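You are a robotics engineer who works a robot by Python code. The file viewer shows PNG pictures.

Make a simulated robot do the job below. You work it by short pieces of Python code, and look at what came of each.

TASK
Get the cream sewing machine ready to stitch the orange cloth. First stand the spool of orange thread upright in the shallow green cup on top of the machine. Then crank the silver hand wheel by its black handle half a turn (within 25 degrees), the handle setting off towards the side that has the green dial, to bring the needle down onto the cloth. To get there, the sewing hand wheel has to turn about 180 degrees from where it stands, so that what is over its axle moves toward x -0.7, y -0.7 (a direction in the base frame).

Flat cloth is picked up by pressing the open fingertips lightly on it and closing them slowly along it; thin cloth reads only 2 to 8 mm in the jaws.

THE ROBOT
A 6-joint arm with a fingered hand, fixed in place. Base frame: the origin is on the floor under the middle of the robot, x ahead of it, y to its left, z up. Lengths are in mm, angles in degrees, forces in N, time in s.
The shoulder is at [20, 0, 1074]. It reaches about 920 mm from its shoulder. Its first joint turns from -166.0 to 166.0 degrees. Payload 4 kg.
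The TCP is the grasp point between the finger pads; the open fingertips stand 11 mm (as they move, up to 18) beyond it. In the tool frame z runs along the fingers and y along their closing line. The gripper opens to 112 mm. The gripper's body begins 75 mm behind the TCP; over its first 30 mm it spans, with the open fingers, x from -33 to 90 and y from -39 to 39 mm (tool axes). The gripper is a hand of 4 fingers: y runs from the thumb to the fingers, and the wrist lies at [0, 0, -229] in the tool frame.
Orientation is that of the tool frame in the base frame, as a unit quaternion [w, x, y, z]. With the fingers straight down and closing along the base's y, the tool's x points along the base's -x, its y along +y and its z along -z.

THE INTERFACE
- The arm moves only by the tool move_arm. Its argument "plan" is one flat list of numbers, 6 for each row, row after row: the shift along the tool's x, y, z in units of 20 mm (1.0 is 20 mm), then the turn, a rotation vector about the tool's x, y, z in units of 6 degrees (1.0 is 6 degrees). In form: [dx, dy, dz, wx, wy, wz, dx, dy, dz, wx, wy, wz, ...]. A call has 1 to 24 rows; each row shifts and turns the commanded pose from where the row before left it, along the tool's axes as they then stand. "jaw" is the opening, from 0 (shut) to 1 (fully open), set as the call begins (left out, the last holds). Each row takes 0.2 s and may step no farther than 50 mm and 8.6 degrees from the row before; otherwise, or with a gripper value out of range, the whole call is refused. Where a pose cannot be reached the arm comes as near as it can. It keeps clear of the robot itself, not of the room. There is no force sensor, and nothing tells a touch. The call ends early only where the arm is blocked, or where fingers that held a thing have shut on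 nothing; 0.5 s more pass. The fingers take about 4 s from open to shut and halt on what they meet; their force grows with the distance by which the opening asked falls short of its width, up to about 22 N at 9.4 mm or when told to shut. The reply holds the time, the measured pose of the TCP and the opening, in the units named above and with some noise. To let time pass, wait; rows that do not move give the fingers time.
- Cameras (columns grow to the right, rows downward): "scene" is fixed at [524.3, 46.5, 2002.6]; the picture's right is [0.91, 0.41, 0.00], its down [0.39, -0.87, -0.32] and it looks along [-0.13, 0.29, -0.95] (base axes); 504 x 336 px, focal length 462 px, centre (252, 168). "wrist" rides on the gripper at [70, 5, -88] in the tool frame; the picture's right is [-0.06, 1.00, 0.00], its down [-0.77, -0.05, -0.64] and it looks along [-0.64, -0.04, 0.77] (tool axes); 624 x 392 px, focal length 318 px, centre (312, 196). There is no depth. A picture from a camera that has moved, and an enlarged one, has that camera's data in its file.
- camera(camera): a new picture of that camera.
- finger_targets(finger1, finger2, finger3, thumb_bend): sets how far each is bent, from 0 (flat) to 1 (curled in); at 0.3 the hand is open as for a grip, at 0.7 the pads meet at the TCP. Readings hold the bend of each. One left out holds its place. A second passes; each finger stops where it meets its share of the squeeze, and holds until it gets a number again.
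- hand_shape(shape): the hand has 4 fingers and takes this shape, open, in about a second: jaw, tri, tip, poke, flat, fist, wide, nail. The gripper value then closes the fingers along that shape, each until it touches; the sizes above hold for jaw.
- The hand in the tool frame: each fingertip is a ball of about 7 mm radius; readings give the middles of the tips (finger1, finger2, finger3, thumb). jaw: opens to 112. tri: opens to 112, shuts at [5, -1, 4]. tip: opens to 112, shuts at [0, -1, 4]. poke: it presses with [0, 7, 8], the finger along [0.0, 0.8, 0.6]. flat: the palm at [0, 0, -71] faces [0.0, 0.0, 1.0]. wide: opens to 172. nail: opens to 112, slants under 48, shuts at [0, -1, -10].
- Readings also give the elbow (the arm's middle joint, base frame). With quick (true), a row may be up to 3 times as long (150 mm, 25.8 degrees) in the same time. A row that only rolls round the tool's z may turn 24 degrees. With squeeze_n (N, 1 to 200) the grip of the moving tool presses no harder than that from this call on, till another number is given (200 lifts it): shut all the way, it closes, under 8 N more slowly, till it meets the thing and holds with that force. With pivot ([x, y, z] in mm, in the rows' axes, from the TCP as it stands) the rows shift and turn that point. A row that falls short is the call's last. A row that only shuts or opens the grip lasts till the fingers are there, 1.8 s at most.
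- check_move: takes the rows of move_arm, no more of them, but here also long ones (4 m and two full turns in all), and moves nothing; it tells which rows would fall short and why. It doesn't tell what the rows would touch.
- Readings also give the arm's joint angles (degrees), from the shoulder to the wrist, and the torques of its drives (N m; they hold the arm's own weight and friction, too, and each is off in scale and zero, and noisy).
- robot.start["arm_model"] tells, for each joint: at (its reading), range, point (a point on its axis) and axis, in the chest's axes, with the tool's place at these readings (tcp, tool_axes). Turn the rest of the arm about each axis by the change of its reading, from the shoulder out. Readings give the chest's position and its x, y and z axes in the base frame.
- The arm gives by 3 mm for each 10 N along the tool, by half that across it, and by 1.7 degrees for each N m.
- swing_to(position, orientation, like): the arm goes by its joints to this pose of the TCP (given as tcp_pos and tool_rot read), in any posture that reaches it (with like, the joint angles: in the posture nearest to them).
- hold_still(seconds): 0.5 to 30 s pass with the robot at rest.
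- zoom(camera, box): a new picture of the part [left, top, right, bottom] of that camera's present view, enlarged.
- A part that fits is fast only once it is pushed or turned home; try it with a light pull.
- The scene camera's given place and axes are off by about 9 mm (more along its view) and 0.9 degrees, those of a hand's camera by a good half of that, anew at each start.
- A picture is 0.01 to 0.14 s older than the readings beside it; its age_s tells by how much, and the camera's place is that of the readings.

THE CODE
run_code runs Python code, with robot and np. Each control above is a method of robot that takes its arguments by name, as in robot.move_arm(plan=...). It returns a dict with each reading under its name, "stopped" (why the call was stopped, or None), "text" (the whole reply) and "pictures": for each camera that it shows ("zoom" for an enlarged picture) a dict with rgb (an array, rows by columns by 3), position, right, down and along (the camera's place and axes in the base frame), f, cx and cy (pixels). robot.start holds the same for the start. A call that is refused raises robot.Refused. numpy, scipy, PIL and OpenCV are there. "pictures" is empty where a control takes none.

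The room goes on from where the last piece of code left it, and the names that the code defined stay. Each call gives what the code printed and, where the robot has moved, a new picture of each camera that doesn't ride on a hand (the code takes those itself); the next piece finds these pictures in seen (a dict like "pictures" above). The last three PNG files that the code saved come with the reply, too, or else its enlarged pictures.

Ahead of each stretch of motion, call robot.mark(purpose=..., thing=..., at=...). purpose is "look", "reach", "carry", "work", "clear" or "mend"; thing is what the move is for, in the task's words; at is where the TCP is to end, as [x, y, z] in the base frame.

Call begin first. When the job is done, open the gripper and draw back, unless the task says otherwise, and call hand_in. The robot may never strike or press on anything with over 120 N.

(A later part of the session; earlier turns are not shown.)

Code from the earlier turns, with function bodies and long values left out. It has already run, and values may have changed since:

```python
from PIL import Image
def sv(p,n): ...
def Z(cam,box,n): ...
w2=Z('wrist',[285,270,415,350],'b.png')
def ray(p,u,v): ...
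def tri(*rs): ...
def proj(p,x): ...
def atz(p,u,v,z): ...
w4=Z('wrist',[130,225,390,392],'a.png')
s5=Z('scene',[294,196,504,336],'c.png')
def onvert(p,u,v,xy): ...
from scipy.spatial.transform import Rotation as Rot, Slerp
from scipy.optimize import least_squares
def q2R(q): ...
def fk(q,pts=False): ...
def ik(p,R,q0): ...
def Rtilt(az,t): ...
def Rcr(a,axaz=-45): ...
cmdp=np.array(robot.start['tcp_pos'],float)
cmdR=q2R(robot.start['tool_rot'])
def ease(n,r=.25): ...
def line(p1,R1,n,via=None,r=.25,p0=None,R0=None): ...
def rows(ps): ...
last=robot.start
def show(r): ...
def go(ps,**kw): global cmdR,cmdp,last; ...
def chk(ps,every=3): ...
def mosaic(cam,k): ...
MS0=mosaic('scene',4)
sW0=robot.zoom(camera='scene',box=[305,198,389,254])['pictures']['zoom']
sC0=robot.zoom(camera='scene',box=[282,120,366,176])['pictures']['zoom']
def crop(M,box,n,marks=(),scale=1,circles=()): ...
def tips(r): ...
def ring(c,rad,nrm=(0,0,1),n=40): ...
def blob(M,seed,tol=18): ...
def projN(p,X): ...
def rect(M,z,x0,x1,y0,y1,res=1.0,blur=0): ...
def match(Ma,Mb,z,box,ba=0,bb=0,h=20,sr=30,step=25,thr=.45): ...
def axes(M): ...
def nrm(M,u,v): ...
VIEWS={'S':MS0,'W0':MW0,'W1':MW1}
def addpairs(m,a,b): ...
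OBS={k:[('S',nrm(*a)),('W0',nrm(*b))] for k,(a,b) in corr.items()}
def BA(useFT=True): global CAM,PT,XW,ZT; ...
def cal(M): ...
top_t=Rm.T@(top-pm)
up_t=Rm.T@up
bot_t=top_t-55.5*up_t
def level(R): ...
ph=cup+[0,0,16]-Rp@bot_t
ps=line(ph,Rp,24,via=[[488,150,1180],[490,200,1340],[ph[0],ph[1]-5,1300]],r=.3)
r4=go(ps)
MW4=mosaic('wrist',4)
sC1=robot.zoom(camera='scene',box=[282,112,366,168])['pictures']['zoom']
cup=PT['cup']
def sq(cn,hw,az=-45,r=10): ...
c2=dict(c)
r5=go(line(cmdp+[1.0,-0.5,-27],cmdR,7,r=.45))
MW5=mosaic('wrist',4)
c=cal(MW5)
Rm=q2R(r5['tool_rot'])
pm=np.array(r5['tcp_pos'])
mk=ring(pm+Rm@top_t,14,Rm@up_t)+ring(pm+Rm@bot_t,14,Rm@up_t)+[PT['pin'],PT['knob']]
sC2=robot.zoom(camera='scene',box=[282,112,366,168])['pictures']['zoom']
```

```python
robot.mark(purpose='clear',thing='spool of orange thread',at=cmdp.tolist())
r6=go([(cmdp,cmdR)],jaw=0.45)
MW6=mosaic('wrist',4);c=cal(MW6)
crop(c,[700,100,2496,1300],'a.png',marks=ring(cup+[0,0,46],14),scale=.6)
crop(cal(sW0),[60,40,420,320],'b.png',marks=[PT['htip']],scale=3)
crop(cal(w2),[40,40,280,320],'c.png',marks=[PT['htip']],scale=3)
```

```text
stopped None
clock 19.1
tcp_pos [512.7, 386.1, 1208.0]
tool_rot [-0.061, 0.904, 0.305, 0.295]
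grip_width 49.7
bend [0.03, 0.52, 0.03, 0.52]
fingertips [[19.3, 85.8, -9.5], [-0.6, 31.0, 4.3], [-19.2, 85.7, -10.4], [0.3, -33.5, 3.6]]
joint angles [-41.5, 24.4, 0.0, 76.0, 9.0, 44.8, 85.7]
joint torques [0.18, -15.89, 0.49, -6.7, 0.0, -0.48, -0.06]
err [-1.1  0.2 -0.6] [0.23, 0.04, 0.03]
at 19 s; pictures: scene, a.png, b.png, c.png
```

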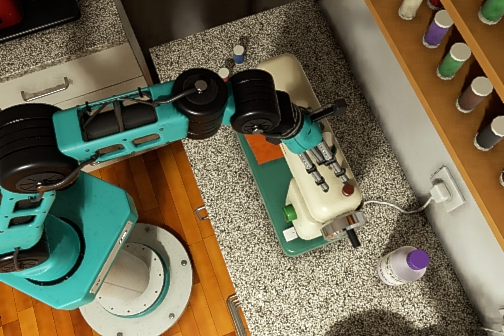

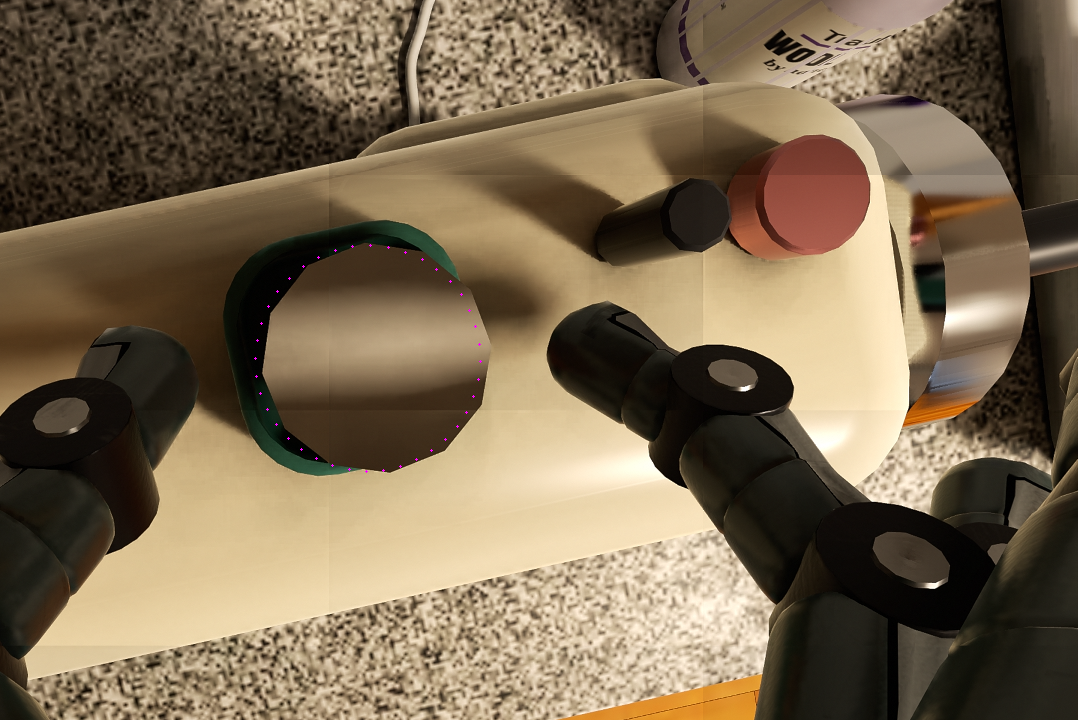

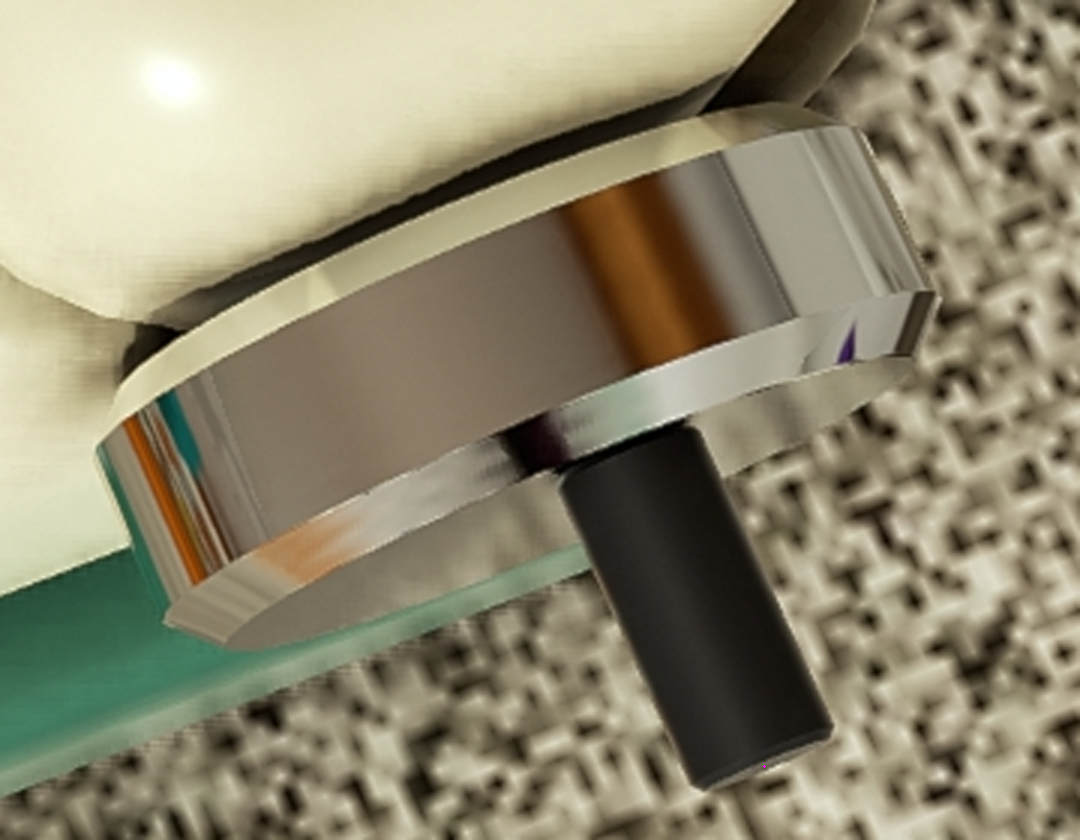

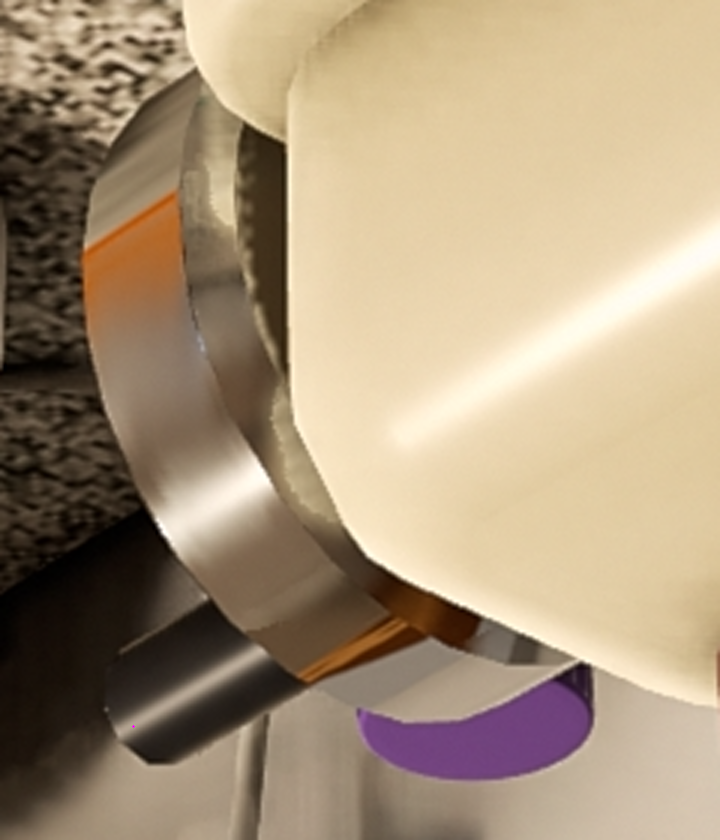

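```python
cS=cal(sW0);cW=cal(w2);c6=cal(MW6)
D=[]
def add(M,off,sc,kind,pts):
    for u,v in pts: D.append((kind,)+ray(M,off[0]+u/sc,off[1]+v/sc))
add(cS,(60,40),3,0,[(166,622),(203,583),(300,522),(400,474),(500,434),(640,371),(790,318),(890,293),(935,292)])
add(cS,(60,40),3,1,[(97,447),(160,395),(300,317),(560,207),(720,152),(820,127),(860,128)])
add(cS,(60,40),3,2,[(228,642),(260,650),(330,636),(530,477),(400,532),(280,595),(760,393),(850,362),(910,357),(880,408),(740,470),(570,546)])
add(cW,(40,40),3,0,[(84,252),(90,190),(130,115),(90,340),(110,430),(150,520),(210,600),(300,680),(360,710),(430,722)])
add(cW,(40,40),3,1,[(178,192),(185,280),(205,360),(240,440),(300,525),(400,610),(470,645)])
add(c6,(700,100),.6,0,[(912,96),(968,128),(1005,165),(1030,265),(1025,320),(1003,372),(965,410)])
add(c6,(700,100),.6,1,[(930,200),(945,280),(940,350)])
tt=np.linspace(0,2*np.pi,3000);UP=np.array([0,0,1.])
def f(x):
    a=np.radians(x[3]);ax=np.array([np.cos(a),np.sin(a),0]);b=np.cross(UP,ax);o=[]
    for k,p,d in D:
        cc=x[:3]+ax*[0,-x[5],x[6]][k];rr=[x[4],x[4],x[7]][k]
        P=cc+rr*(np.outer(np.cos(tt),b)+np.outer(np.sin(tt),UP));o.append(np.linalg.norm(np.cross(P-p,d),axis=1).min())
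    return np.r_[o,(x[3]+45.35)*2]
s=least_squares(f,[608,272,1108,-45.3,45,20,5,40],diff_step=1e-5);x=s.x;print(x,np.sqrt(np.mean(s.fun**2)))
AZ=x[3];AXL=np.array([np.cos(np.radians(AZ)),np.sin(np.radians(AZ)),0]);FR=-np.cross(UP,AXL);WC=x[:3]+AXL*x[6]
ht,e=tri(ray(cS,60+768/3,40+763/3),ray(cW,40+141/3,40+716/3));d=ht-WC
print('face centre',WC,'tip',ht,e,'axial',d@AXL,'front',d@FR,'up',d[2],'r',np.hypot(d@FR,d[2]),'ang',np.degrees(np.arctan2(d@FR,d[2])))
o,dd=ray(c6,700+1050/.6,100+239/.6);print(tri((o,dd),ray(cS,60+630/3,40+455/3))[0]-WC)
print('handle dia',np.hypot(697-560,428-483)/3/cS['f']*((ht-cS['position'])@cS['along']))
print('bottle cap',tri(ray(cal(s5),301,151),ray(cW,199,279)))
for uv in [(390,160),(170,55),(330,228)]: print('iron',atz(cal(w4),*uv,ZT+10))
crop(c6,[1900,150,2496,900],'a.png',marks=ring(x[:3],x[4],AXL)+ring(ht-AXL*30,8,AXL)+ring(ht-AXL*20,8,AXL))
sv(robot.camera(camera='wrist')['pictures']['wrist'],'b.png')
```

```text
[ 614.9  275.9 1108.   -45.4   45.2   19.     5.    40.2] 0.5457295730679338
face centre [ 618.4  272.4 1108. ] tip [ 642.6  247.5 1138.6] [0.0, 0.0] axial 34.70679023870368 front 0.1455588859956988 up 30.620301518709766 r 30.62064748639375 ang 0.27236332123756574
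[ 0.8 -2.7 42.7]
handle dia 15.156604255543598
bottle cap (array([ 769.9,  290.4, 1075.3]), [0.2, 0.2])
iron [907.1 192.2 893.5]
iron [682.6 -31.  893.5]
iron [1074.8   87.9  893.5]
at 19 s; pictures: a.png, b.png
```

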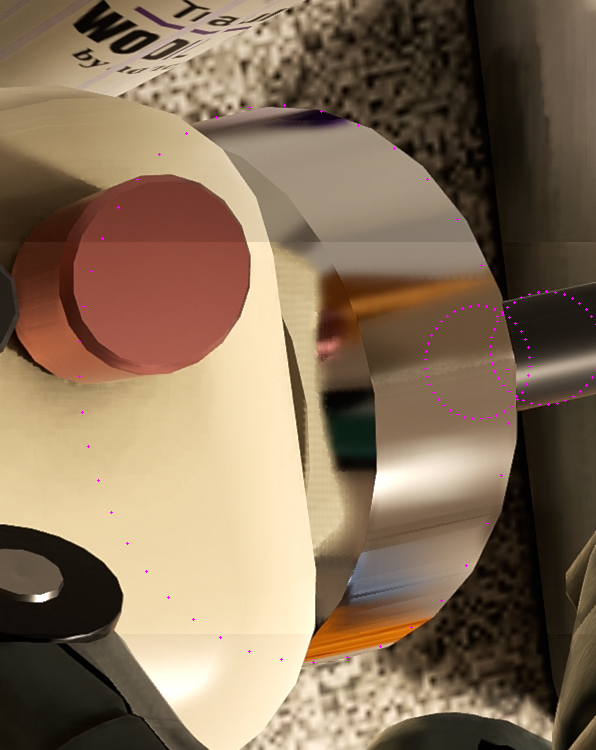

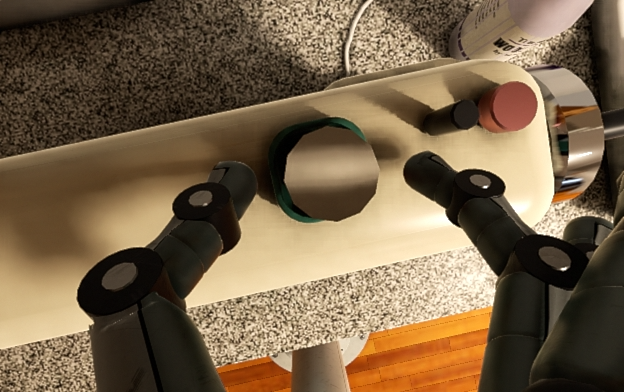

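```python
TIP=np.array([0,-1,3.5])
def crank(th,a,beta=0,r=31,axial=22):
    R=Rcr(a,AZ)@Rot.from_euler('y',-beta,degrees=True).as_matrix()
    t=np.radians(th);P=WC+AXL*axial+r*(FR*np.sin(t)+UP*np.cos(t))
    return P-R@TIP,R
for beta in (-5,0,10,15):
    for th,a,q in [(0,15,[-17,43,0,50,-20,65,160]),(0,20,[-17,43,0,50,-20,65,160]),(0,25,[-17,43,0,50,-20,65,160]),(180,90,[0,56,0,107,-70,-45,110]),(180,100,[0,56,0,107,-70,-45,110]),(180,110,[0,56,0,107,-70,-45,110])]:
        p,R=crank(th,a,beta);print(beta,th,a,*ik(p,R,q),'wrist',p-229*R[:,2])
```

```text
-5 0 15 [-21.8  44.8   0.   45.   -4.2  74.4 162. ] 0.0 wrist [ 576.2  228.3 1362.5]
-5 0 20 [-20.6  40.5   0.   54.6  -7.9  64.4 164.6] 0.0 wrist [ 562.5  214.8 1356.3]
-5 0 25 [-19.5  37.1   0.   62.5 -10.   55.1 165.5] 0.0 wrist [ 549.2  201.7 1348.5]
-5 180 90 [ -5.2  48.2   0.  110.7 -62.2 -50.3 124.4] 0.0 wrist [ 454.7  108.5 1076. ]
-5 180 100 [ -4.4  57.4   0.  107.  -84.  -55.3 104.7] 2.3 wrist [ 457.3  111.1 1035.8]
-5 180 110 [ -5.5  59.2   0.  102.4 -84.  -57.3 107. ] 31.7 wrist [464.9 118.5 996.9]
0 0 15 [-19.1  45.6   0.   43.7 -17.7  75.  172. ] 8.9 wrist [ 590.3  213.8 1363.3]
0 0 20 [-17.7  42.    0.   51.9 -19.4  66.  172. ] 5.6 wrist [ 576.5  200.2 1357.2]
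0 0 25 [-16.3  39.1   0.   58.9 -21.2  57.6 172. ] 2.0 wrist [ 563.2  187.1 1349.3]
0 180 90 [ -2.8  49.8   0.  107.7 -66.7 -43.5 121.9] 0.0 wrist [ 468.3   93.4 1076. ]
0 180 100 [ -2.4  58.    0.  104.2 -84.  -48.3 106.3] 2.7 wrist [ 470.9   96.  1035.7]
0 180 110 [ -3.4  59.7   0.   99.6 -84.  -50.1 108.1] 32.7 wrist [478.5 103.5 996.6]
10 0 15 [-17.2  42.8   0.   51.1 -22.5  68.7 172. ] 40.3 wrist [ 619.3  185.7 1359.9]
10 0 20 [-15.2  40.3   0.   57.3 -26.2  60.6 172. ] 35.3 wrist [ 605.7  172.3 1353.8]
10 0 25 [-13.2  38.6   0.   62.2 -29.6  53.2 172. ] 29.3 wrist [ 592.6  159.4 1346.1]
10 180 90 [  0.8  52.9   0.   99.9 -72.5 -30.3 122. ] 0.0 wrist [ 499.1   67.2 1076. ]
10 180 100 [  0.8  59.7   0.   96.6 -84.  -35.1 111.2] 4.0 wrist [ 501.7   69.7 1036.3]
10 180 110 [ -0.3  61.3   0.   92.4 -84.  -37.3 111.3] 34.3 wrist [509.2  77.1 997.8]
15 0 15 [-15.8  41.6   0.   54.7 -25.9  65.1 172. ] 55.4 wrist [ 634.   172.4 1355.7]
15 0 20 [-13.5  39.7   0.   60.  -30.3  57.3 172. ] 49.4 wrist [ 620.7  159.3 1349.7]
15 0 25 [-11.4  38.6   0.   64.  -34.3  50.4 172. ] 42.3 wrist [ 607.8  146.6 1342.1]
15 180 90 [  2.1  54.7   0.   95.  -74.8 -24.1 123.5] 0.0 wrist [ 516.2   56.2 1076. ]
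15 180 100 [  2.   60.6   0.   91.9 -84.  -29.  114.4] 5.7 wrist [ 518.7   58.7 1037. ]
15 180 110 [  0.9  62.2   0.   88.3 -84.  -31.6 113.5] 35.6 wrist [526.   65.9 999.3]
at 19 s; pictures: none, as the robot has not moved
```

```python
BETA=-4
pk,Rk=crank(0,20,BETA);prek=pk-45*Rk[:,2]
n=20
ps0=line(prek,Rk,n,via=[cmdp+[-35,-30,85],prek+[-45,-20,95]],r=.3)
rv=Rot.from_matrix(cmdR.T@Rk).as_rotvec();sr=np.r_[np.zeros(3),ease(n-3,.3)]
ps=[(p,cmdR@Rot.from_rotvec(rv*s).as_matrix()) for (p,_),s in zip(ps0,sr)]
def handpts(ft):
    o=[]
    for t in ft:
        t=np.array(t);sg=np.sign(t[1]);a=np.array([t[0],sg*28,-75]);k=np.array([t[0],sg*max(42,(abs(t[1])+28)/2+14),-35])
        o+=[a+(k-a)*s for s in np.linspace(0,1,6)]+[k+(t-k)*s for s in np.linspace(0,1,8)]
    return np.array(o)
def dcyl(P,top,r): return np.hypot(np.maximum(0,np.linalg.norm(P[:,:2]-top[:2],axis=1)-r),np.maximum(0,P[:,2]-top[2])).min()-8
def dwheel(P):
    d=P-WC;a=d@AXL;r=np.hypot(d@FR,d[:,2]);return np.hypot(np.maximum(0,a),np.maximum(0,r-np.where(a>-32,45,70))).min()-8
HP=handpts(last['fingertips'])
for p,R in ps:
    P=p+HP@R.T;print(p,np.array([dcyl(P,cup+[0,0,48],14),dcyl(P,PT['pin'],5),dcyl(P,PT['knob'],11),dwheel(P)]))
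chk(ps,4)
```

```text
[ 513.3  385.4 1210. ] [ 9.7 22.3 46.7 19.4]
[ 511.8  383.8 1214. ] [ 9.5 25.6 51.1 23.2]
[ 509.5  380.7 1220.6] [ 8.9 31.3 58.5 29.5]
[ 507.3  375.2 1229.6] [ 7.5 39.4 65.7 38.5]
[ 506.3  366.5 1240.2] [ 9.6 49.6 73.  49.8]
[ 507.9  353.7 1250.9] [17.7 61.1 80.4 61.8]
[ 512.9  338.1 1259.1] [27.2 72.4 86.5 71.7]
[ 520.6  322.1 1263.5] [36.7 77.  91.  78. ]
[ 530.1  306.4 1264.6] [47.6 74.3 94.3 80. ]
[ 541.   291.7 1262.8] [60.2 72.4 90.1 78.7]
[ 552.6  278.3 1258.2] [73.9 72.1 83.7 77.3]
[ 564.8  266.6 1251. ] [88.4 73.6 77.6 71.1]
[ 577.1  256.9 1241.4] [102.9  77.1  71.9  62.2]
[ 589.1  249.9 1229.5] [116.3  82.2  67.4  71.6]
[ 599.5  246.  1216.8] [127.6  88.1  65.1  59.7]
[ 607.2  244.8 1205.5] [136.3  93.6  64.9  49. ]
[ 612.7  245.  1196.3] [142.6  98.   65.6  40.1]
[ 616.3  245.8 1189.6] [146.8 101.   66.5  33.6]
[ 618.3  246.5 1185.5] [148.2 102.8  67.3  29.6]
[ 619.   246.8 1184.1] [147.7 103.4  67.5  28.2]
max step 18.357685400502692 7.124577029821506
0 [ 513.3  385.4 1210. ] [-41.6  24.3   0.   75.7   9.4  45.2  85.5] 0.0 wrist [ 399.6  319.8 1397.6]
4 [ 506.3  366.5 1240.2] [-40.6  21.6   0.   74.1   9.8  49.8  86.7] 0.0 wrist [ 393.2  302.8 1428.8]
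8 [ 530.1  306.4 1264.6] [-33.4  21.6   0.   68.    7.4  59.5 103.4] 0.0 wrist [ 424.7  254.8 1461.2]
12 [ 577.1  256.9 1241.4] [-24.4  27.9   0.   60.1  -1.1  66.5 131.1] 0.0 wrist [ 488.   214.4 1448. ]
16 [ 612.7  245.  1196.3] [-19.6  36.4   0.   52.2 -11.8  70.1 161.6] 0.0 wrist [ 541.4  202.7 1409.7]
19 [ 619.   246.8 1184.1] [-18.9  38.6   0.   50.1 -15.   70.8 170.1] 0.0 wrist [ 552.1  203.3 1398.8]
every row is in reach
fingertips at the last pose, as now bent (base frame): [[571.0, 175.0, 1164.0], [599.0, 227.0, 1169.0], [545.0, 202.0, 1162.0], [641.0, 269.0, 1192.0]]
at 19 s; pictures: scene
```

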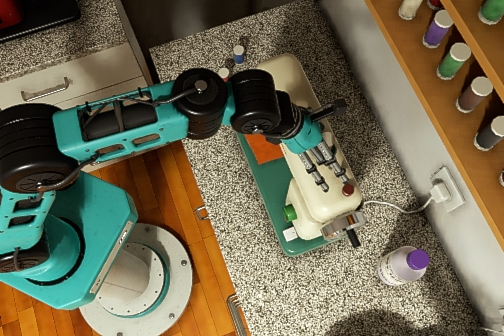

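```python
BETA=-6
pk,Rk=crank(0,20,BETA);prek=pk-40*Rk[:,2]
ps0=line(prek,Rk,n,via=[cmdp+[-50,-25,100],prek+[-45,-20,90]],r=.3)
rv=Rot.from_matrix(cmdR.T@Rk).as_rotvec()
ps=[(p,cmdR@Rot.from_rotvec(rv*s).as_matrix()) for (p,_),s in zip(ps0,sr)]
print(min(dcyl(p+HP@R.T,cup+[0,0,48],14) for p,R in ps))
t=robot.check_move(plan=rows(ps))['text'];print(t);assert t.startswith('every row')
robot.mark(purpose='reach',thing='black handle of the hand wheel',at=pk.tolist())
r7=go(ps)
MW7=mosaic('wrist',4);c=cal(MW7);T7=tips(r7)
def wmarks(th,r=31):
    t=np.radians(th);P=WC+r*(FR*np.sin(t)+UP*np.cos(t))
    return ring(WC,40.2,AXL,60)+ring(WC-5*AXL,45.2,AXL,60)+ring(P,7.7,AXL,20)+ring(P+34.7*AXL,7.7,AXL,20)+[WC]
crop(c,[0,0,2496,1568],'a.png',marks=wmarks(0),circles=[(T7[1],7),(T7[3],7)],scale=.5)
crop(c,[850,100,1750,900],'b.png',marks=wmarks(0),scale=1.2)
a=Z('scene',[282,112,366,168],'c.png')
```

```text
9.872111297509605
every row is in reach
fingertips at the last pose, as now bent (base frame): [[570.0, 177.0, 1160.0], [599.0, 229.0, 1164.0], [545.0, 205.0, 1157.0], [641.0, 271.0, 1187.0]]
stopped None
clock 23.5
tcp_pos [618.4, 249.7, 1177.6]
tool_rot [-0.141, 0.904, -0.387, 0.114]
grip_width 49.7
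bend [0.02, 0.52, 0.02, 0.52]
fingertips [[19.3, 85.8, -9.5], [-0.6, 31.0, 4.3], [-19.2, 85.7, -10.4], [0.3, -33.5, 3.6]]
joint angles [-21.0, 37.4, 0.0, 53.7, -6.5, 68.1, 163.8]
joint torques [0.65, -19.02, 0.47, -6.47, -0.16, -0.25, -0.06]
err [-1.   0.8 -1.7] [0.1, -0.0, 0.12]
c.png (336, 504, 3) 2769.5 -180.0 336.0 [ 524.3   46.5 2002.6]
at 24 s; pictures: scene, a.png, b.png, c.png
```

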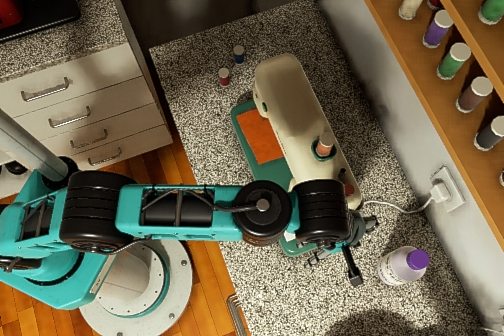

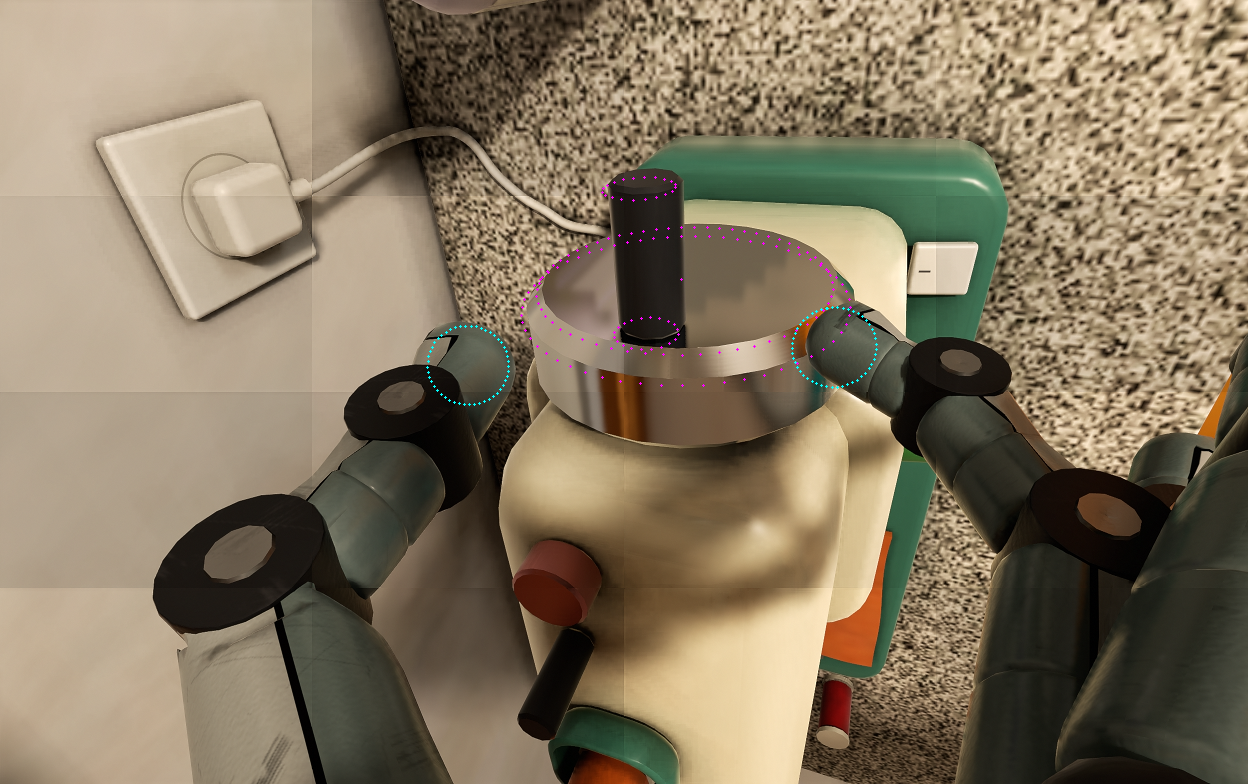

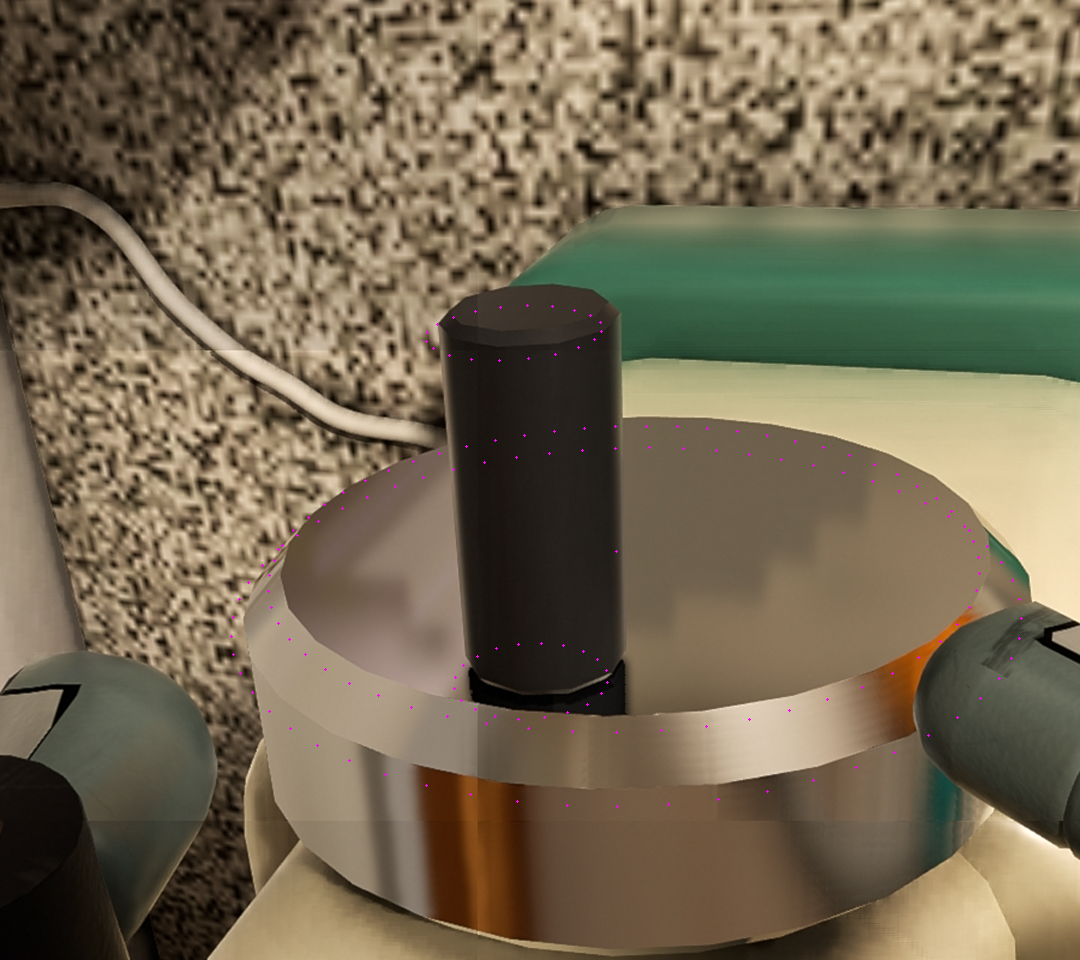

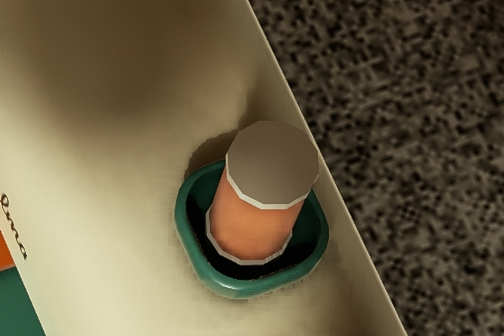

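```python
VIEWS['W7']=MW7;VIEWS['W6']=MW6
addpairs(match(cal(MW7),cal(MS0),ZT,(300,950,-50,600),ba=1),'W7','S')
addpairs(match(cal(MW6),cal(MS0),ZT,(200,900,50,800),ba=1,step=40),'W6','S')
OBS['pin']+=[('W6',nrm(MW6,700+697/.6,100+214/.6))];OBS['knob']+=[('W6',nrm(MW6,700+816/.6,100+193/.6))]
OBS['red']+=[('W7',nrm(MW7,833.5*2,738*2))]
OBS['htip']=[('S',nrm(sW0,60+768/3,40+763/3)),('W0',nrm(w2,40+141/3,40+716/3)),('W7',nrm(MW7,850+531/1.2,100+308/1.2))]
BA()
def calv(M,n):
    o=dict(M);p,B=CAM[n];o['position']=p;o['right'],o['down'],o['along']=B.T;return o
cS=cal(sW0);cW=calv(w2,'W0');c6=calv(MW6,'W6');c7=calv(MW7,'W7');D=[]
add(cS,(60,40),3,0,[(166,622),(203,583),(300,522),(400,474),(500,434),(640,371),(790,318),(890,293),(935,292)])
add(cS,(60,40),3,1,[(97,447),(160,395),(300,317),(560,207),(720,152),(820,127),(860,128)])
add(cS,(60,40),3,2,[(228,642),(260,650),(330,636),(530,477),(400,532),(280,595),(760,393),(850,362),(910,357),(880,408),(740,470),(570,546)])
add(cW,(40,40),3,0,[(84,252),(90,190),(130,115),(90,340),(110,430),(150,520),(210,600),(300,680),(360,710),(430,722)])
add(cW,(40,40),3,1,[(178,192),(185,280),(205,360),(240,440),(300,525),(400,610),(470,645)])
add(c6,(700,100),.6,0,[(912,96),(968,128),(1005,165),(1030,265),(1025,320),(1003,372),(965,410)])
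add(c7,(850,100),1.2,2,[(281,582),(290,540),(340,492),(440,447),(680,418),(830,437),(940,480),(990,550),(975,610),(910,660),(780,702),(640,716),(440,700),(330,655)])
add(c7,(850,100),1.2,0,[(245,620),(420,766),(600,789),(740,781),(900,735),(1030,590)])
s=least_squares(f,x,diff_step=1e-5);x=s.x;print(x,np.sqrt(np.mean(s.fun**2)))
AZ=x[3];AXL=np.array([np.cos(np.radians(AZ)),np.sin(np.radians(AZ)),0]);FR=-np.cross(UP,AXL);WC=x[:3]+AXL*x[6]
def pol(P): d=P-WC;return dict(axial=round(d@AXL,1),r=round(np.hypot(d@FR,d[2]),1),ang=round(np.degrees(np.arctan2(d@FR,d[2])),1))
def onface(M,u,v,ax=0): o,d=ray(M,u,v);return o+d*((WC+ax*AXL-o)@AXL)/(d@AXL)
print(WC,pol(PT['htip']),pol(onface(c7,850+546/1.2,100+660/1.2)))
crop(c7,[850,100,1750,900],'b.png',marks=wmarks(0),scale=1.2)
```

```text
W7 S 71 74
W6 S 47 47
scene [1.42, 4.98, 8.05, 0.15, -0.45, 0.0] wrist [-5.95, 1.17, 4.62, -0.43, 0.11, 0.24] rest [882.6 215.   51.8  -1.3   0. ]
sd [1.16, 0.92, 1.87, 0.04, 0.05, 0.08, 0.4, 0.76, 1.47, 0.06, 0.05, 0.09, 1.54, 0.89, 4.86, 0.21, 0.86]
rms [0.6, 0.22, 0.36, 0.29, 0.48]
orange [493.7 154.3 938.1] [0.1, 0.0, 0.1]
red [197.8 579.3 937.6] [0.3, 0.2, 0.5]
blue [205.  657.3 937.2] [0.0, 0.0]
cup [ 515.9  388.6 1174.4] [0.1, 0.1]
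pin [ 563.8  354.5 1191.5] [0.4, 0.3, 0.2, 0.1]
knob [ 586.4  331.7 1173.6] [0.4, 0.1, 0.2, 0.3]
htip [ 642.9  246.6 1138. ] [0.4, 0.1, 0.4]
[ 614.8  275.1 1107.   -45.1   44.9   19.1    4.9   40.1] 0.3151888924711059
[ 618.3  271.6 1107. ] {'axial': np.float64(35.1), 'r': np.float64(30.9), 'ang': np.float64(0.3)} {'axial': np.float64(0.0), 'r': np.float64(29.4), 'ang': np.float64(-0.6)}
at 24 s; pictures: b.png
```

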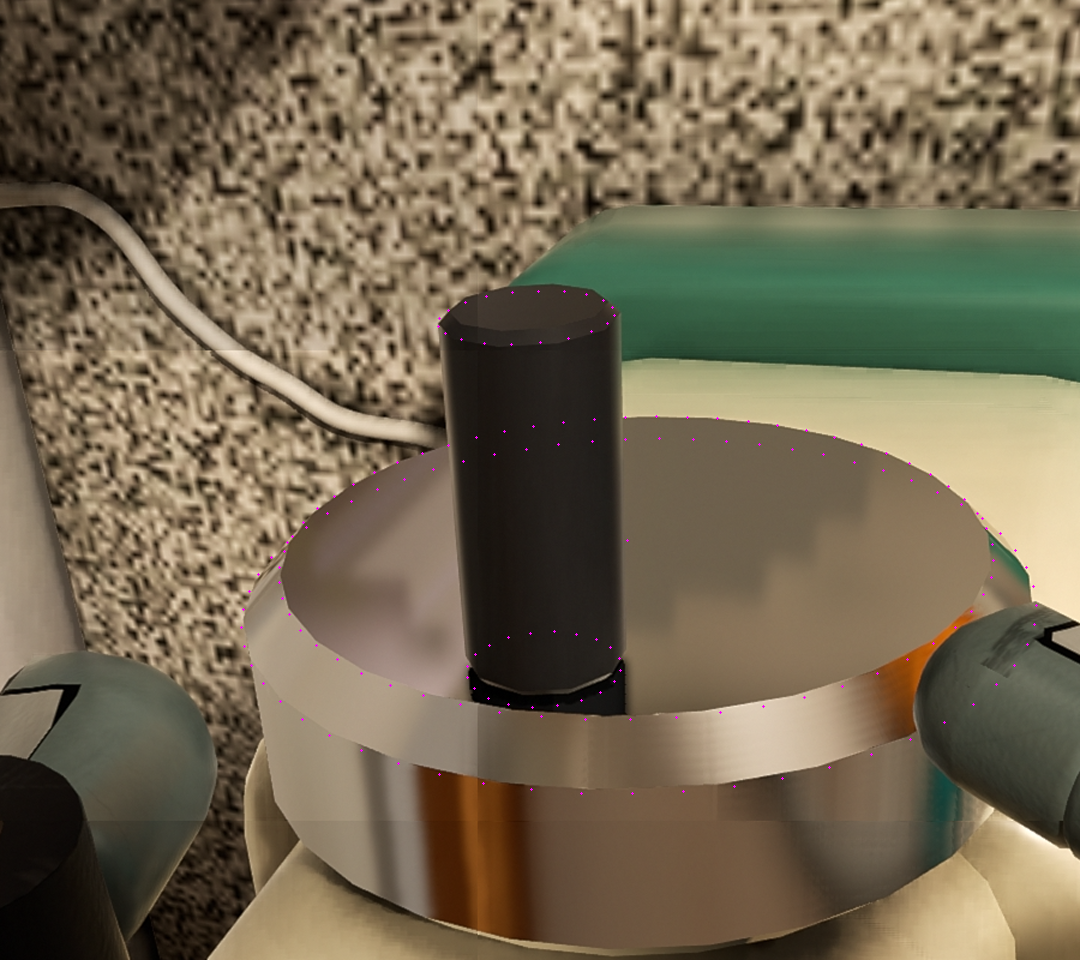

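```python
OFF=np.array([0.9,-0.3,0.3]);RH=30.7;AXI=21
pk,Rk=crank(0,20,BETA,RH,AXI)
r8=go(line(pk+OFF,Rk,6,r=.4),jaw=0.28)
T8=tips(r8);mid=(T8[1]+T8[3])/2;print(pol(mid))
if abs(pol(mid)['r']-RH)<2 and abs(pol(mid)['ang'])<4:
    r9=go([(cmdp,cmdR)],jaw=0.0,squeeze_n=10)
def look(th,n='a.png'):
    global c,MW
    MW=mosaic('wrist',4);c=cal(MW);T=tips(last);print('tips mid',pol((T[1]+T[3])/2))
    c2=dict(c);c2['rgb']=(255*(c['rgb']/255.)**.7).astype(np.uint8)
    crop(c2,[650,250,2050,1400],n,marks=wmarks(th,RH),circles=[(T[1],7),(T[3],7)],scale=.8)
look(0)
```

```text
stopped None
clock 25.2
tcp_pos [630.9, 255.0, 1140.7]
tool_rot [-0.142, 0.904, -0.387, 0.114]
grip_width 30.2
bend [0.04, 0.59, 0.04, 0.59]
fingertips [[19.5, 83.5, -7.8], [0.1, 21.6, 5.0], [-18.3, 84.4, -8.2], [0.0, -23.9, 2.7]]
joint angles [-21.3, 39.9, 0.0, 56.2, -5.1, 63.1, 162.5]
joint torques [0.3, -19.6, 0.27, -6.18, -0.01, -0.34, -0.07]
err [-1.3 -0.2 -0.3] [0.2, -0.05, -0.13]
{'axial': np.float64(21.1), 'r': np.float64(30.5), 'ang': np.float64(0.6)}
stopped None
clock 26.9
tcp_pos [631.1, 255.1, 1140.2]
tool_rot [-0.141, 0.904, -0.387, 0.114]
grip_width 10.9
bend [0.12, 0.67, 0.12, 0.66]
fingertips [[19.3, 77.7, -3.3], [0.0, 10.8, 4.3], [-20.0, 78.3, -3.6], [0.6, -12.8, 3.6]]
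joint angles [-21.3, 39.9, 0.0, 56.2, -5.1, 63.1, 162.5]
joint torques [0.39, -20.49, 0.28, -6.77, -0.08, -0.23, -0.06]
err [-1.1 -0.1 -0.8] [0.1, -0.0, -0.14]
tips mid {'axial': np.float64(21.5), 'r': np.float64(29.8), 'ang': np.float64(0.5)}
at 27 s; pictures: scene, a.png
```

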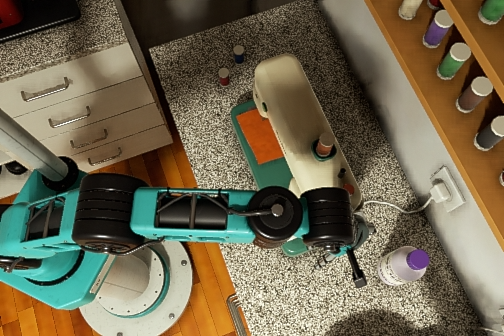

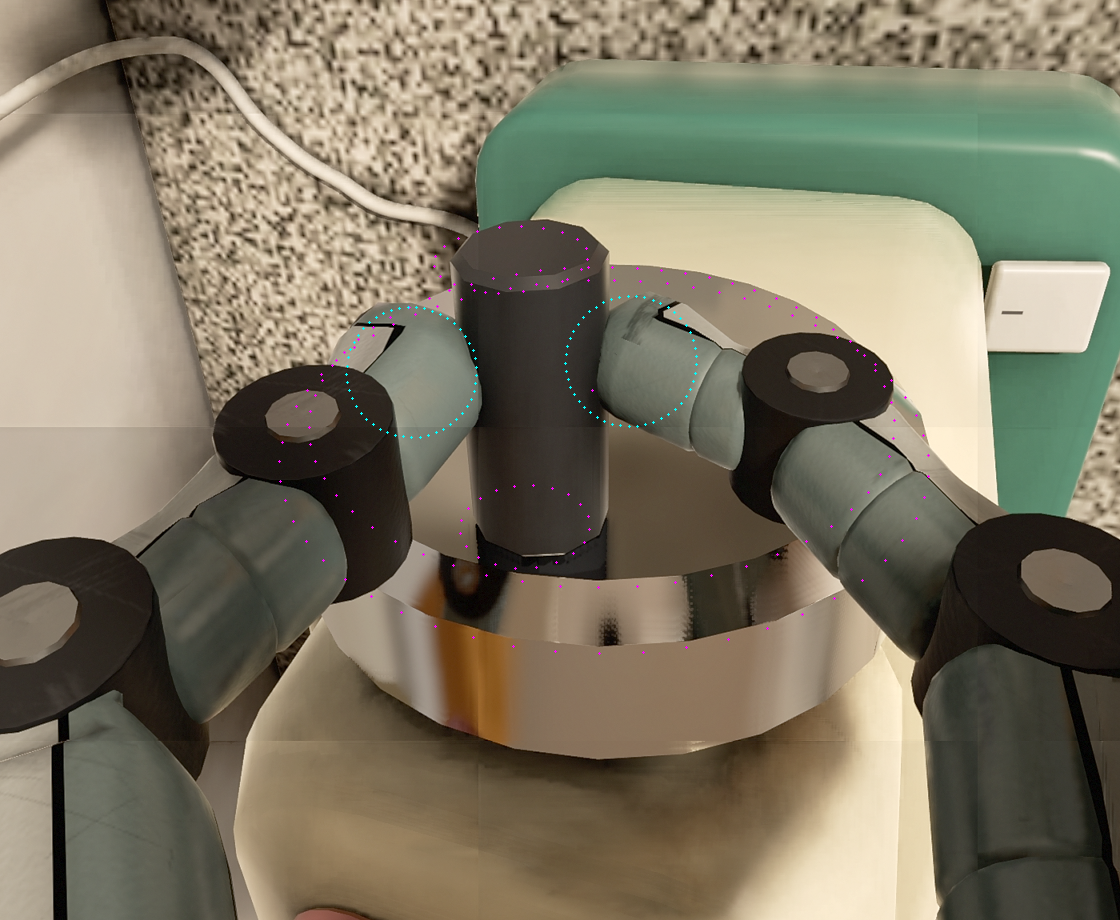

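```python
def cp(th):
    s=th/180;p,R=crank(th,20+77*np.sin(np.pi/2*min(s,1)),BETA*(1-min(s,1)),RH+0.8*min(s*2,1),AXI);return p+OFF,R
full=[cp(t) for t in 180*ease(24,.2)];chk(full,4)
robot.mark(purpose='work',thing='silver hand wheel by its black handle',at=cp(180)[0].tolist())
r10=go([cp(t) for t in 120*ease(18,.25)])
look(120)
```

```text
max step 5.43882227894947 6.101316342787697
0 [ 631.8  254.8 1140.9] [-21.   39.5   0.   56.8  -5.8  62.2 162.8] 0.0 wrist [ 558.1  215.  1354.1]
4 [ 622.7  245.6 1137.7] [-16.5  29.9   0.   80.8 -13.9  33.5 164.8] 0.0 wrist [ 512.4  165.1 1321.6]
8 [ 611.8  234.6 1123. ] [ -9.2  26.7   0.  104.7 -26.6  -6.3 157.6] 0.0 wrist [ 461.   106.8 1238.6]
12 [ 609.3  232.  1101.9] [ -3.2  35.9   0.  114.4 -48.3 -34.4 138.1] 0.0 wrist [ 442.7   81.4 1146.7]
16 [ 616.2  238.8 1083.3] [ -1.   49.3   0.  112.4 -73.1 -45.2 114.7] 0.0 wrist [ 449.9   81.5 1076.8]
20 [ 628.2  250.6 1074.8] [ -1.9  55.8   0.  106.6 -80.9 -47.  108.6] 0.0 wrist [ 466.2   91.1 1047.8]
23 [ 631.6  254.  1074.4] [ -2.2  56.2   0.  105.3 -80.2 -47.  109.7] 0.0 wrist [ 470.5   93.7 1046.5]
every row is in reach
fingertips at the last pose, as now bent (base frame): [[648.0, 245.0, 996.0], [634.0, 258.0, 1063.0], [622.0, 272.0, 996.0], [631.0, 255.0, 1087.0]]
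stopped None
clock 30.8
tcp_pos [609.6, 234.0, 1089.8]
tool_rot [-0.627, 0.667, -0.293, 0.276]
grip_width 10.8
bend [0.15, 0.67, 0.16, 0.67]
fingertips [[18.2, 76.2, -2.2], [0.0, 12.0, 5.0], [-19.2, 75.6, -1.6], [0.2, -11.7, 2.6]]
joint angles [-1.2, 43.5, 0.0, 115.1, -63.5, -42.5, 123.4]
joint torques [-1.01, -18.66, 0.38, -5.04, -2.04, -0.59, -0.08]
err [-2.4 -0.7 -1. ] [-0.09, 0.2, -0.34]
tips mid {'axial': np.float64(20.8), 'r': np.float64(33.8), 'ang': np.float64(121.4)}
at 31 s; pictures: scene, a.png
```

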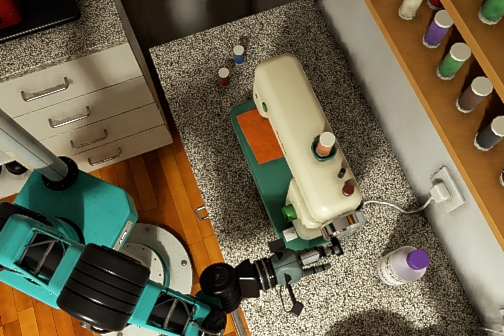

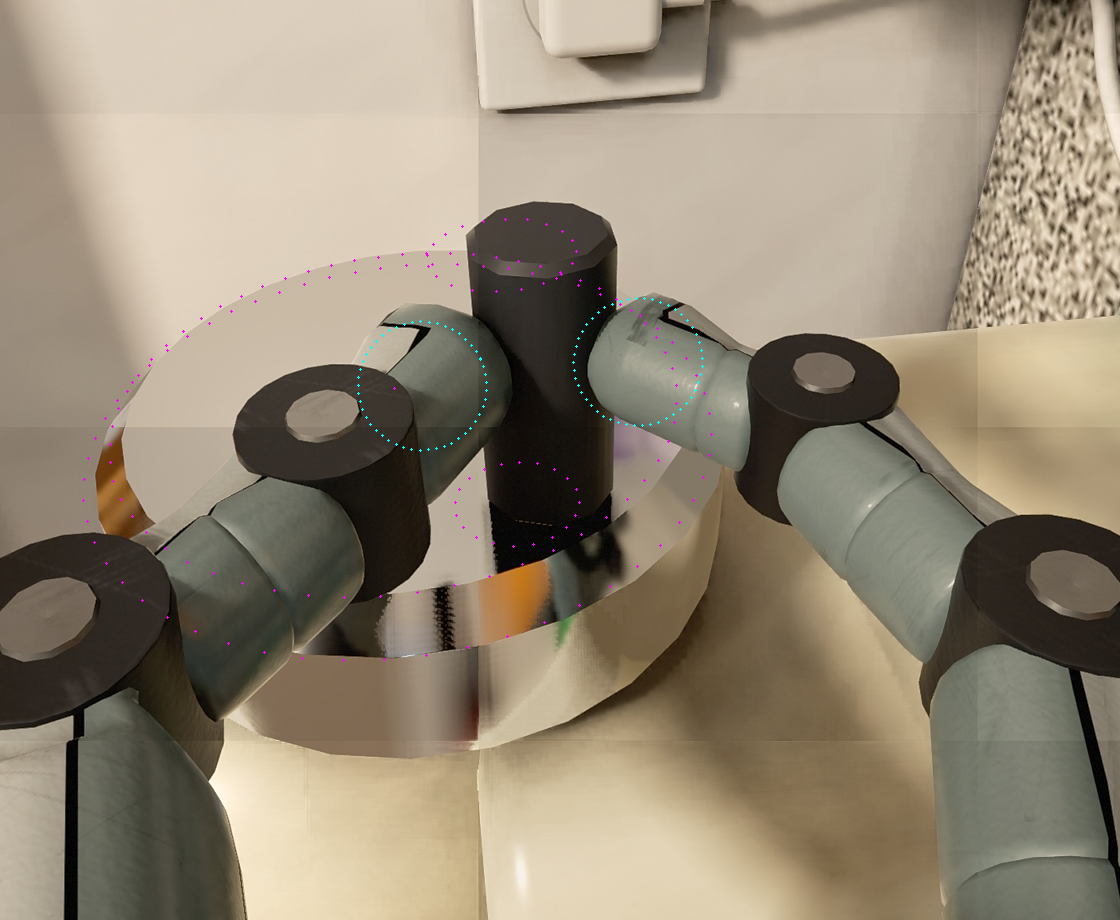

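```python
print(pol(onface(c,650+542/.8,250+233/.8,35.1)))
def cp2(th):
    s=th/180;k=min(1,(th-120)/25)
    p,R=crank(th,20+77*np.sin(np.pi/2*min(s,1)),BETA*(1-min(s,1)),RH+0.8-1.8*k,AXI);return p+OFF,R
r11=go([cp2(t) for t in 120+52*ease(10,.35)])
look(180)
```

```text
{'axial': np.float64(35.1), 'r': np.float64(31.0), 'ang': np.float64(130.0)}
stopped None
clock 33.4
tcp_pos [627.2, 251.6, 1074.6]
tool_rot [0.686, -0.615, 0.258, -0.29]
grip_width 8.6
bend [0.15, 0.68, 0.15, 0.68]
fingertips [[18.8, 76.3, -3.6], [0.5, 10.6, 3.4], [-18.5, 76.5, -3.4], [-0.5, -8.0, 1.3]]
joint angles [-2.0, 55.3, 0.0, 107.2, -80.3, -47.2, 108.6]
joint torques [-0.53, -21.33, 0.5, -3.43, -2.38, -0.15, -0.11]
err [-1.4  0.5 -1.9] [-0.48, 0.22, -0.29]
tips mid {'axial': np.float64(20.5), 'r': np.float64(33.9), 'ang': np.float64(171.0)}
at 33 s; pictures: scene, a.png
```

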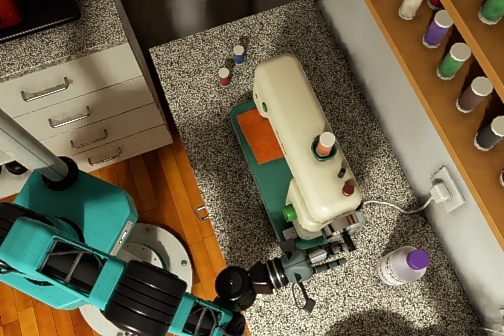

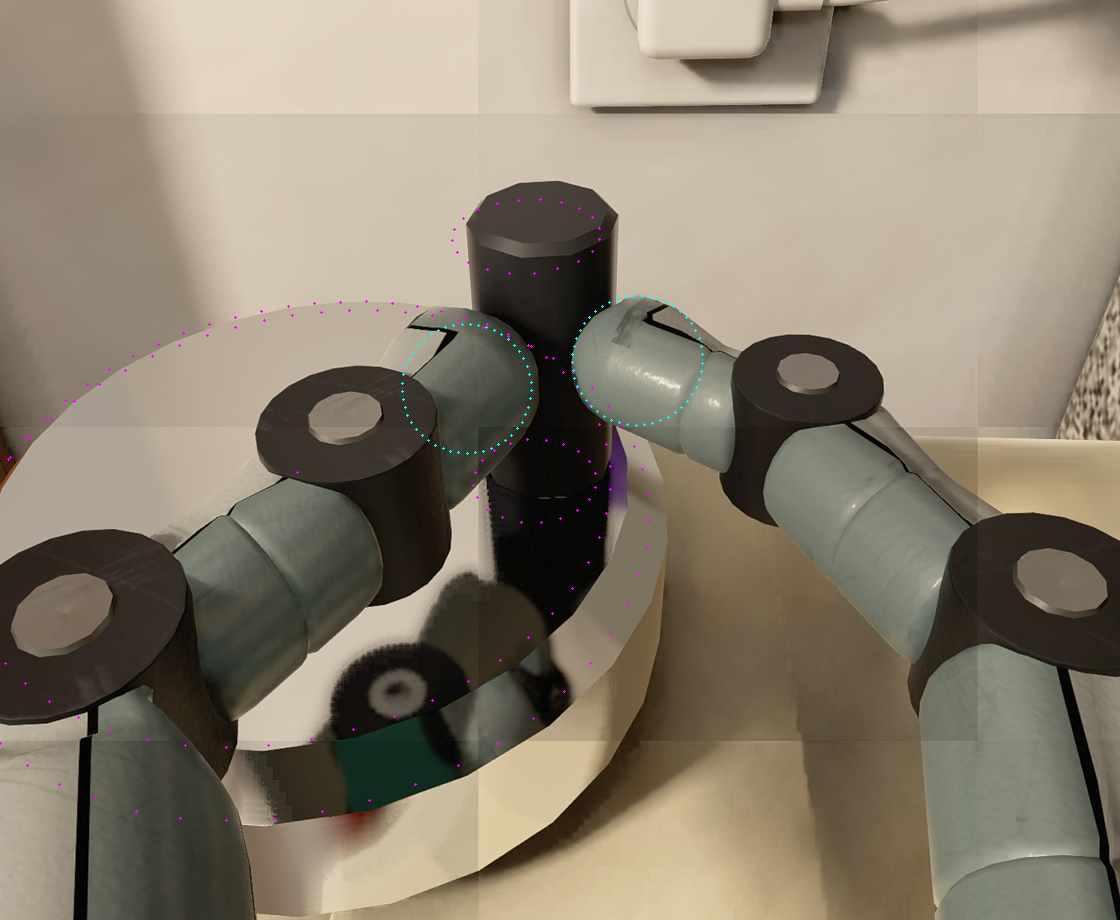

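```python
print(pol(onface(c,650+542/.8,250+212/.8,35.1)))
pe=cmdp+FR*105+AXL*25+UP*30
ps=line(pe,Rcr(72,AZ),10,via=[cmdp+FR*50],r=.35)
t=robot.check_move(plan=rows(ps))['text'];print(t);assert t.startswith('every row')
robot.mark(purpose='clear',thing='black handle of the hand wheel',at=pe.tolist())
go([(cmdp,cmdR)],jaw=0.3)
r12=go(ps,jaw=0.7)
MW=mosaic('wrist',4);c=cal(MW)
crop(c,[0,0,2496,1568],'a.png',marks=wmarks(180,RH),scale=.5)
sW1=robot.zoom(camera='scene',box=[305,205,389,261])['pictures']['zoom']
crop(cal(sW1),[0,0,504,336],'b.png',marks=wmarks(180,RH),scale=2)
MS1=mosaic('scene',4)
Image.fromarray(np.hstack([MS0['rgb'][120:1200,820:1780],MS1['rgb'][120:1200,820:1780]])).resize((1440,810)).save('c.png')
```

```text
{'axial': np.float64(35.1), 'r': np.float64(32.4), 'ang': np.float64(-172.7)}
every row is in reach
fingertips at the last pose, as now bent (base frame): [[565.0, 127.0, 1035.0], [571.0, 160.0, 1095.0], [538.0, 154.0, 1035.0], [573.0, 162.0, 1113.0]]
stopped None
clock 35.1
tcp_pos [627.9, 252.4, 1076.9]
tool_rot [0.686, -0.615, 0.258, -0.29]
grip_width 33.6
bend [0.03, 0.58, 0.04, 0.58]
fingertips [[18.9, 84.8, -8.6], [-0.1, 23.3, 4.1], [-19.6, 84.0, -7.9], [0.9, -24.0, 2.4]]
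joint angles [-2.1, 55.3, 0.0, 107.0, -80.1, -47.2, 109.0]
joint torques [0.36, -19.63, 0.47, -2.76, -1.57, -0.26, -0.05]
err [-0.7  1.3  0.4] [-0.48, 0.22, -0.29]
stopped None
clock 37.4
tcp_pos [569.3, 160.9, 1105.3]
tool_rot [-0.543, 0.745, -0.313, 0.227]
grip_width 75.5
bend [0.03, 0.42, 0.03, 0.43]
fingertips [[18.9, 84.8, -8.6], [-0.1, 44.8, 3.6], [-19.1, 84.9, -9.3], [0.2, -46.9, 3.3]]
joint angles [8.1, 29.8, 0.0, 120.8, -53.9, -20.5, 132.4]
joint torques [0.34, -14.88, 0.51, -4.32, -1.36, -0.45, -0.04]
err [-2.6  1.6 -1.2] [0.16, -0.03, -0.38]
at 37 s; pictures: scene, a.png, b.png, c.png
```

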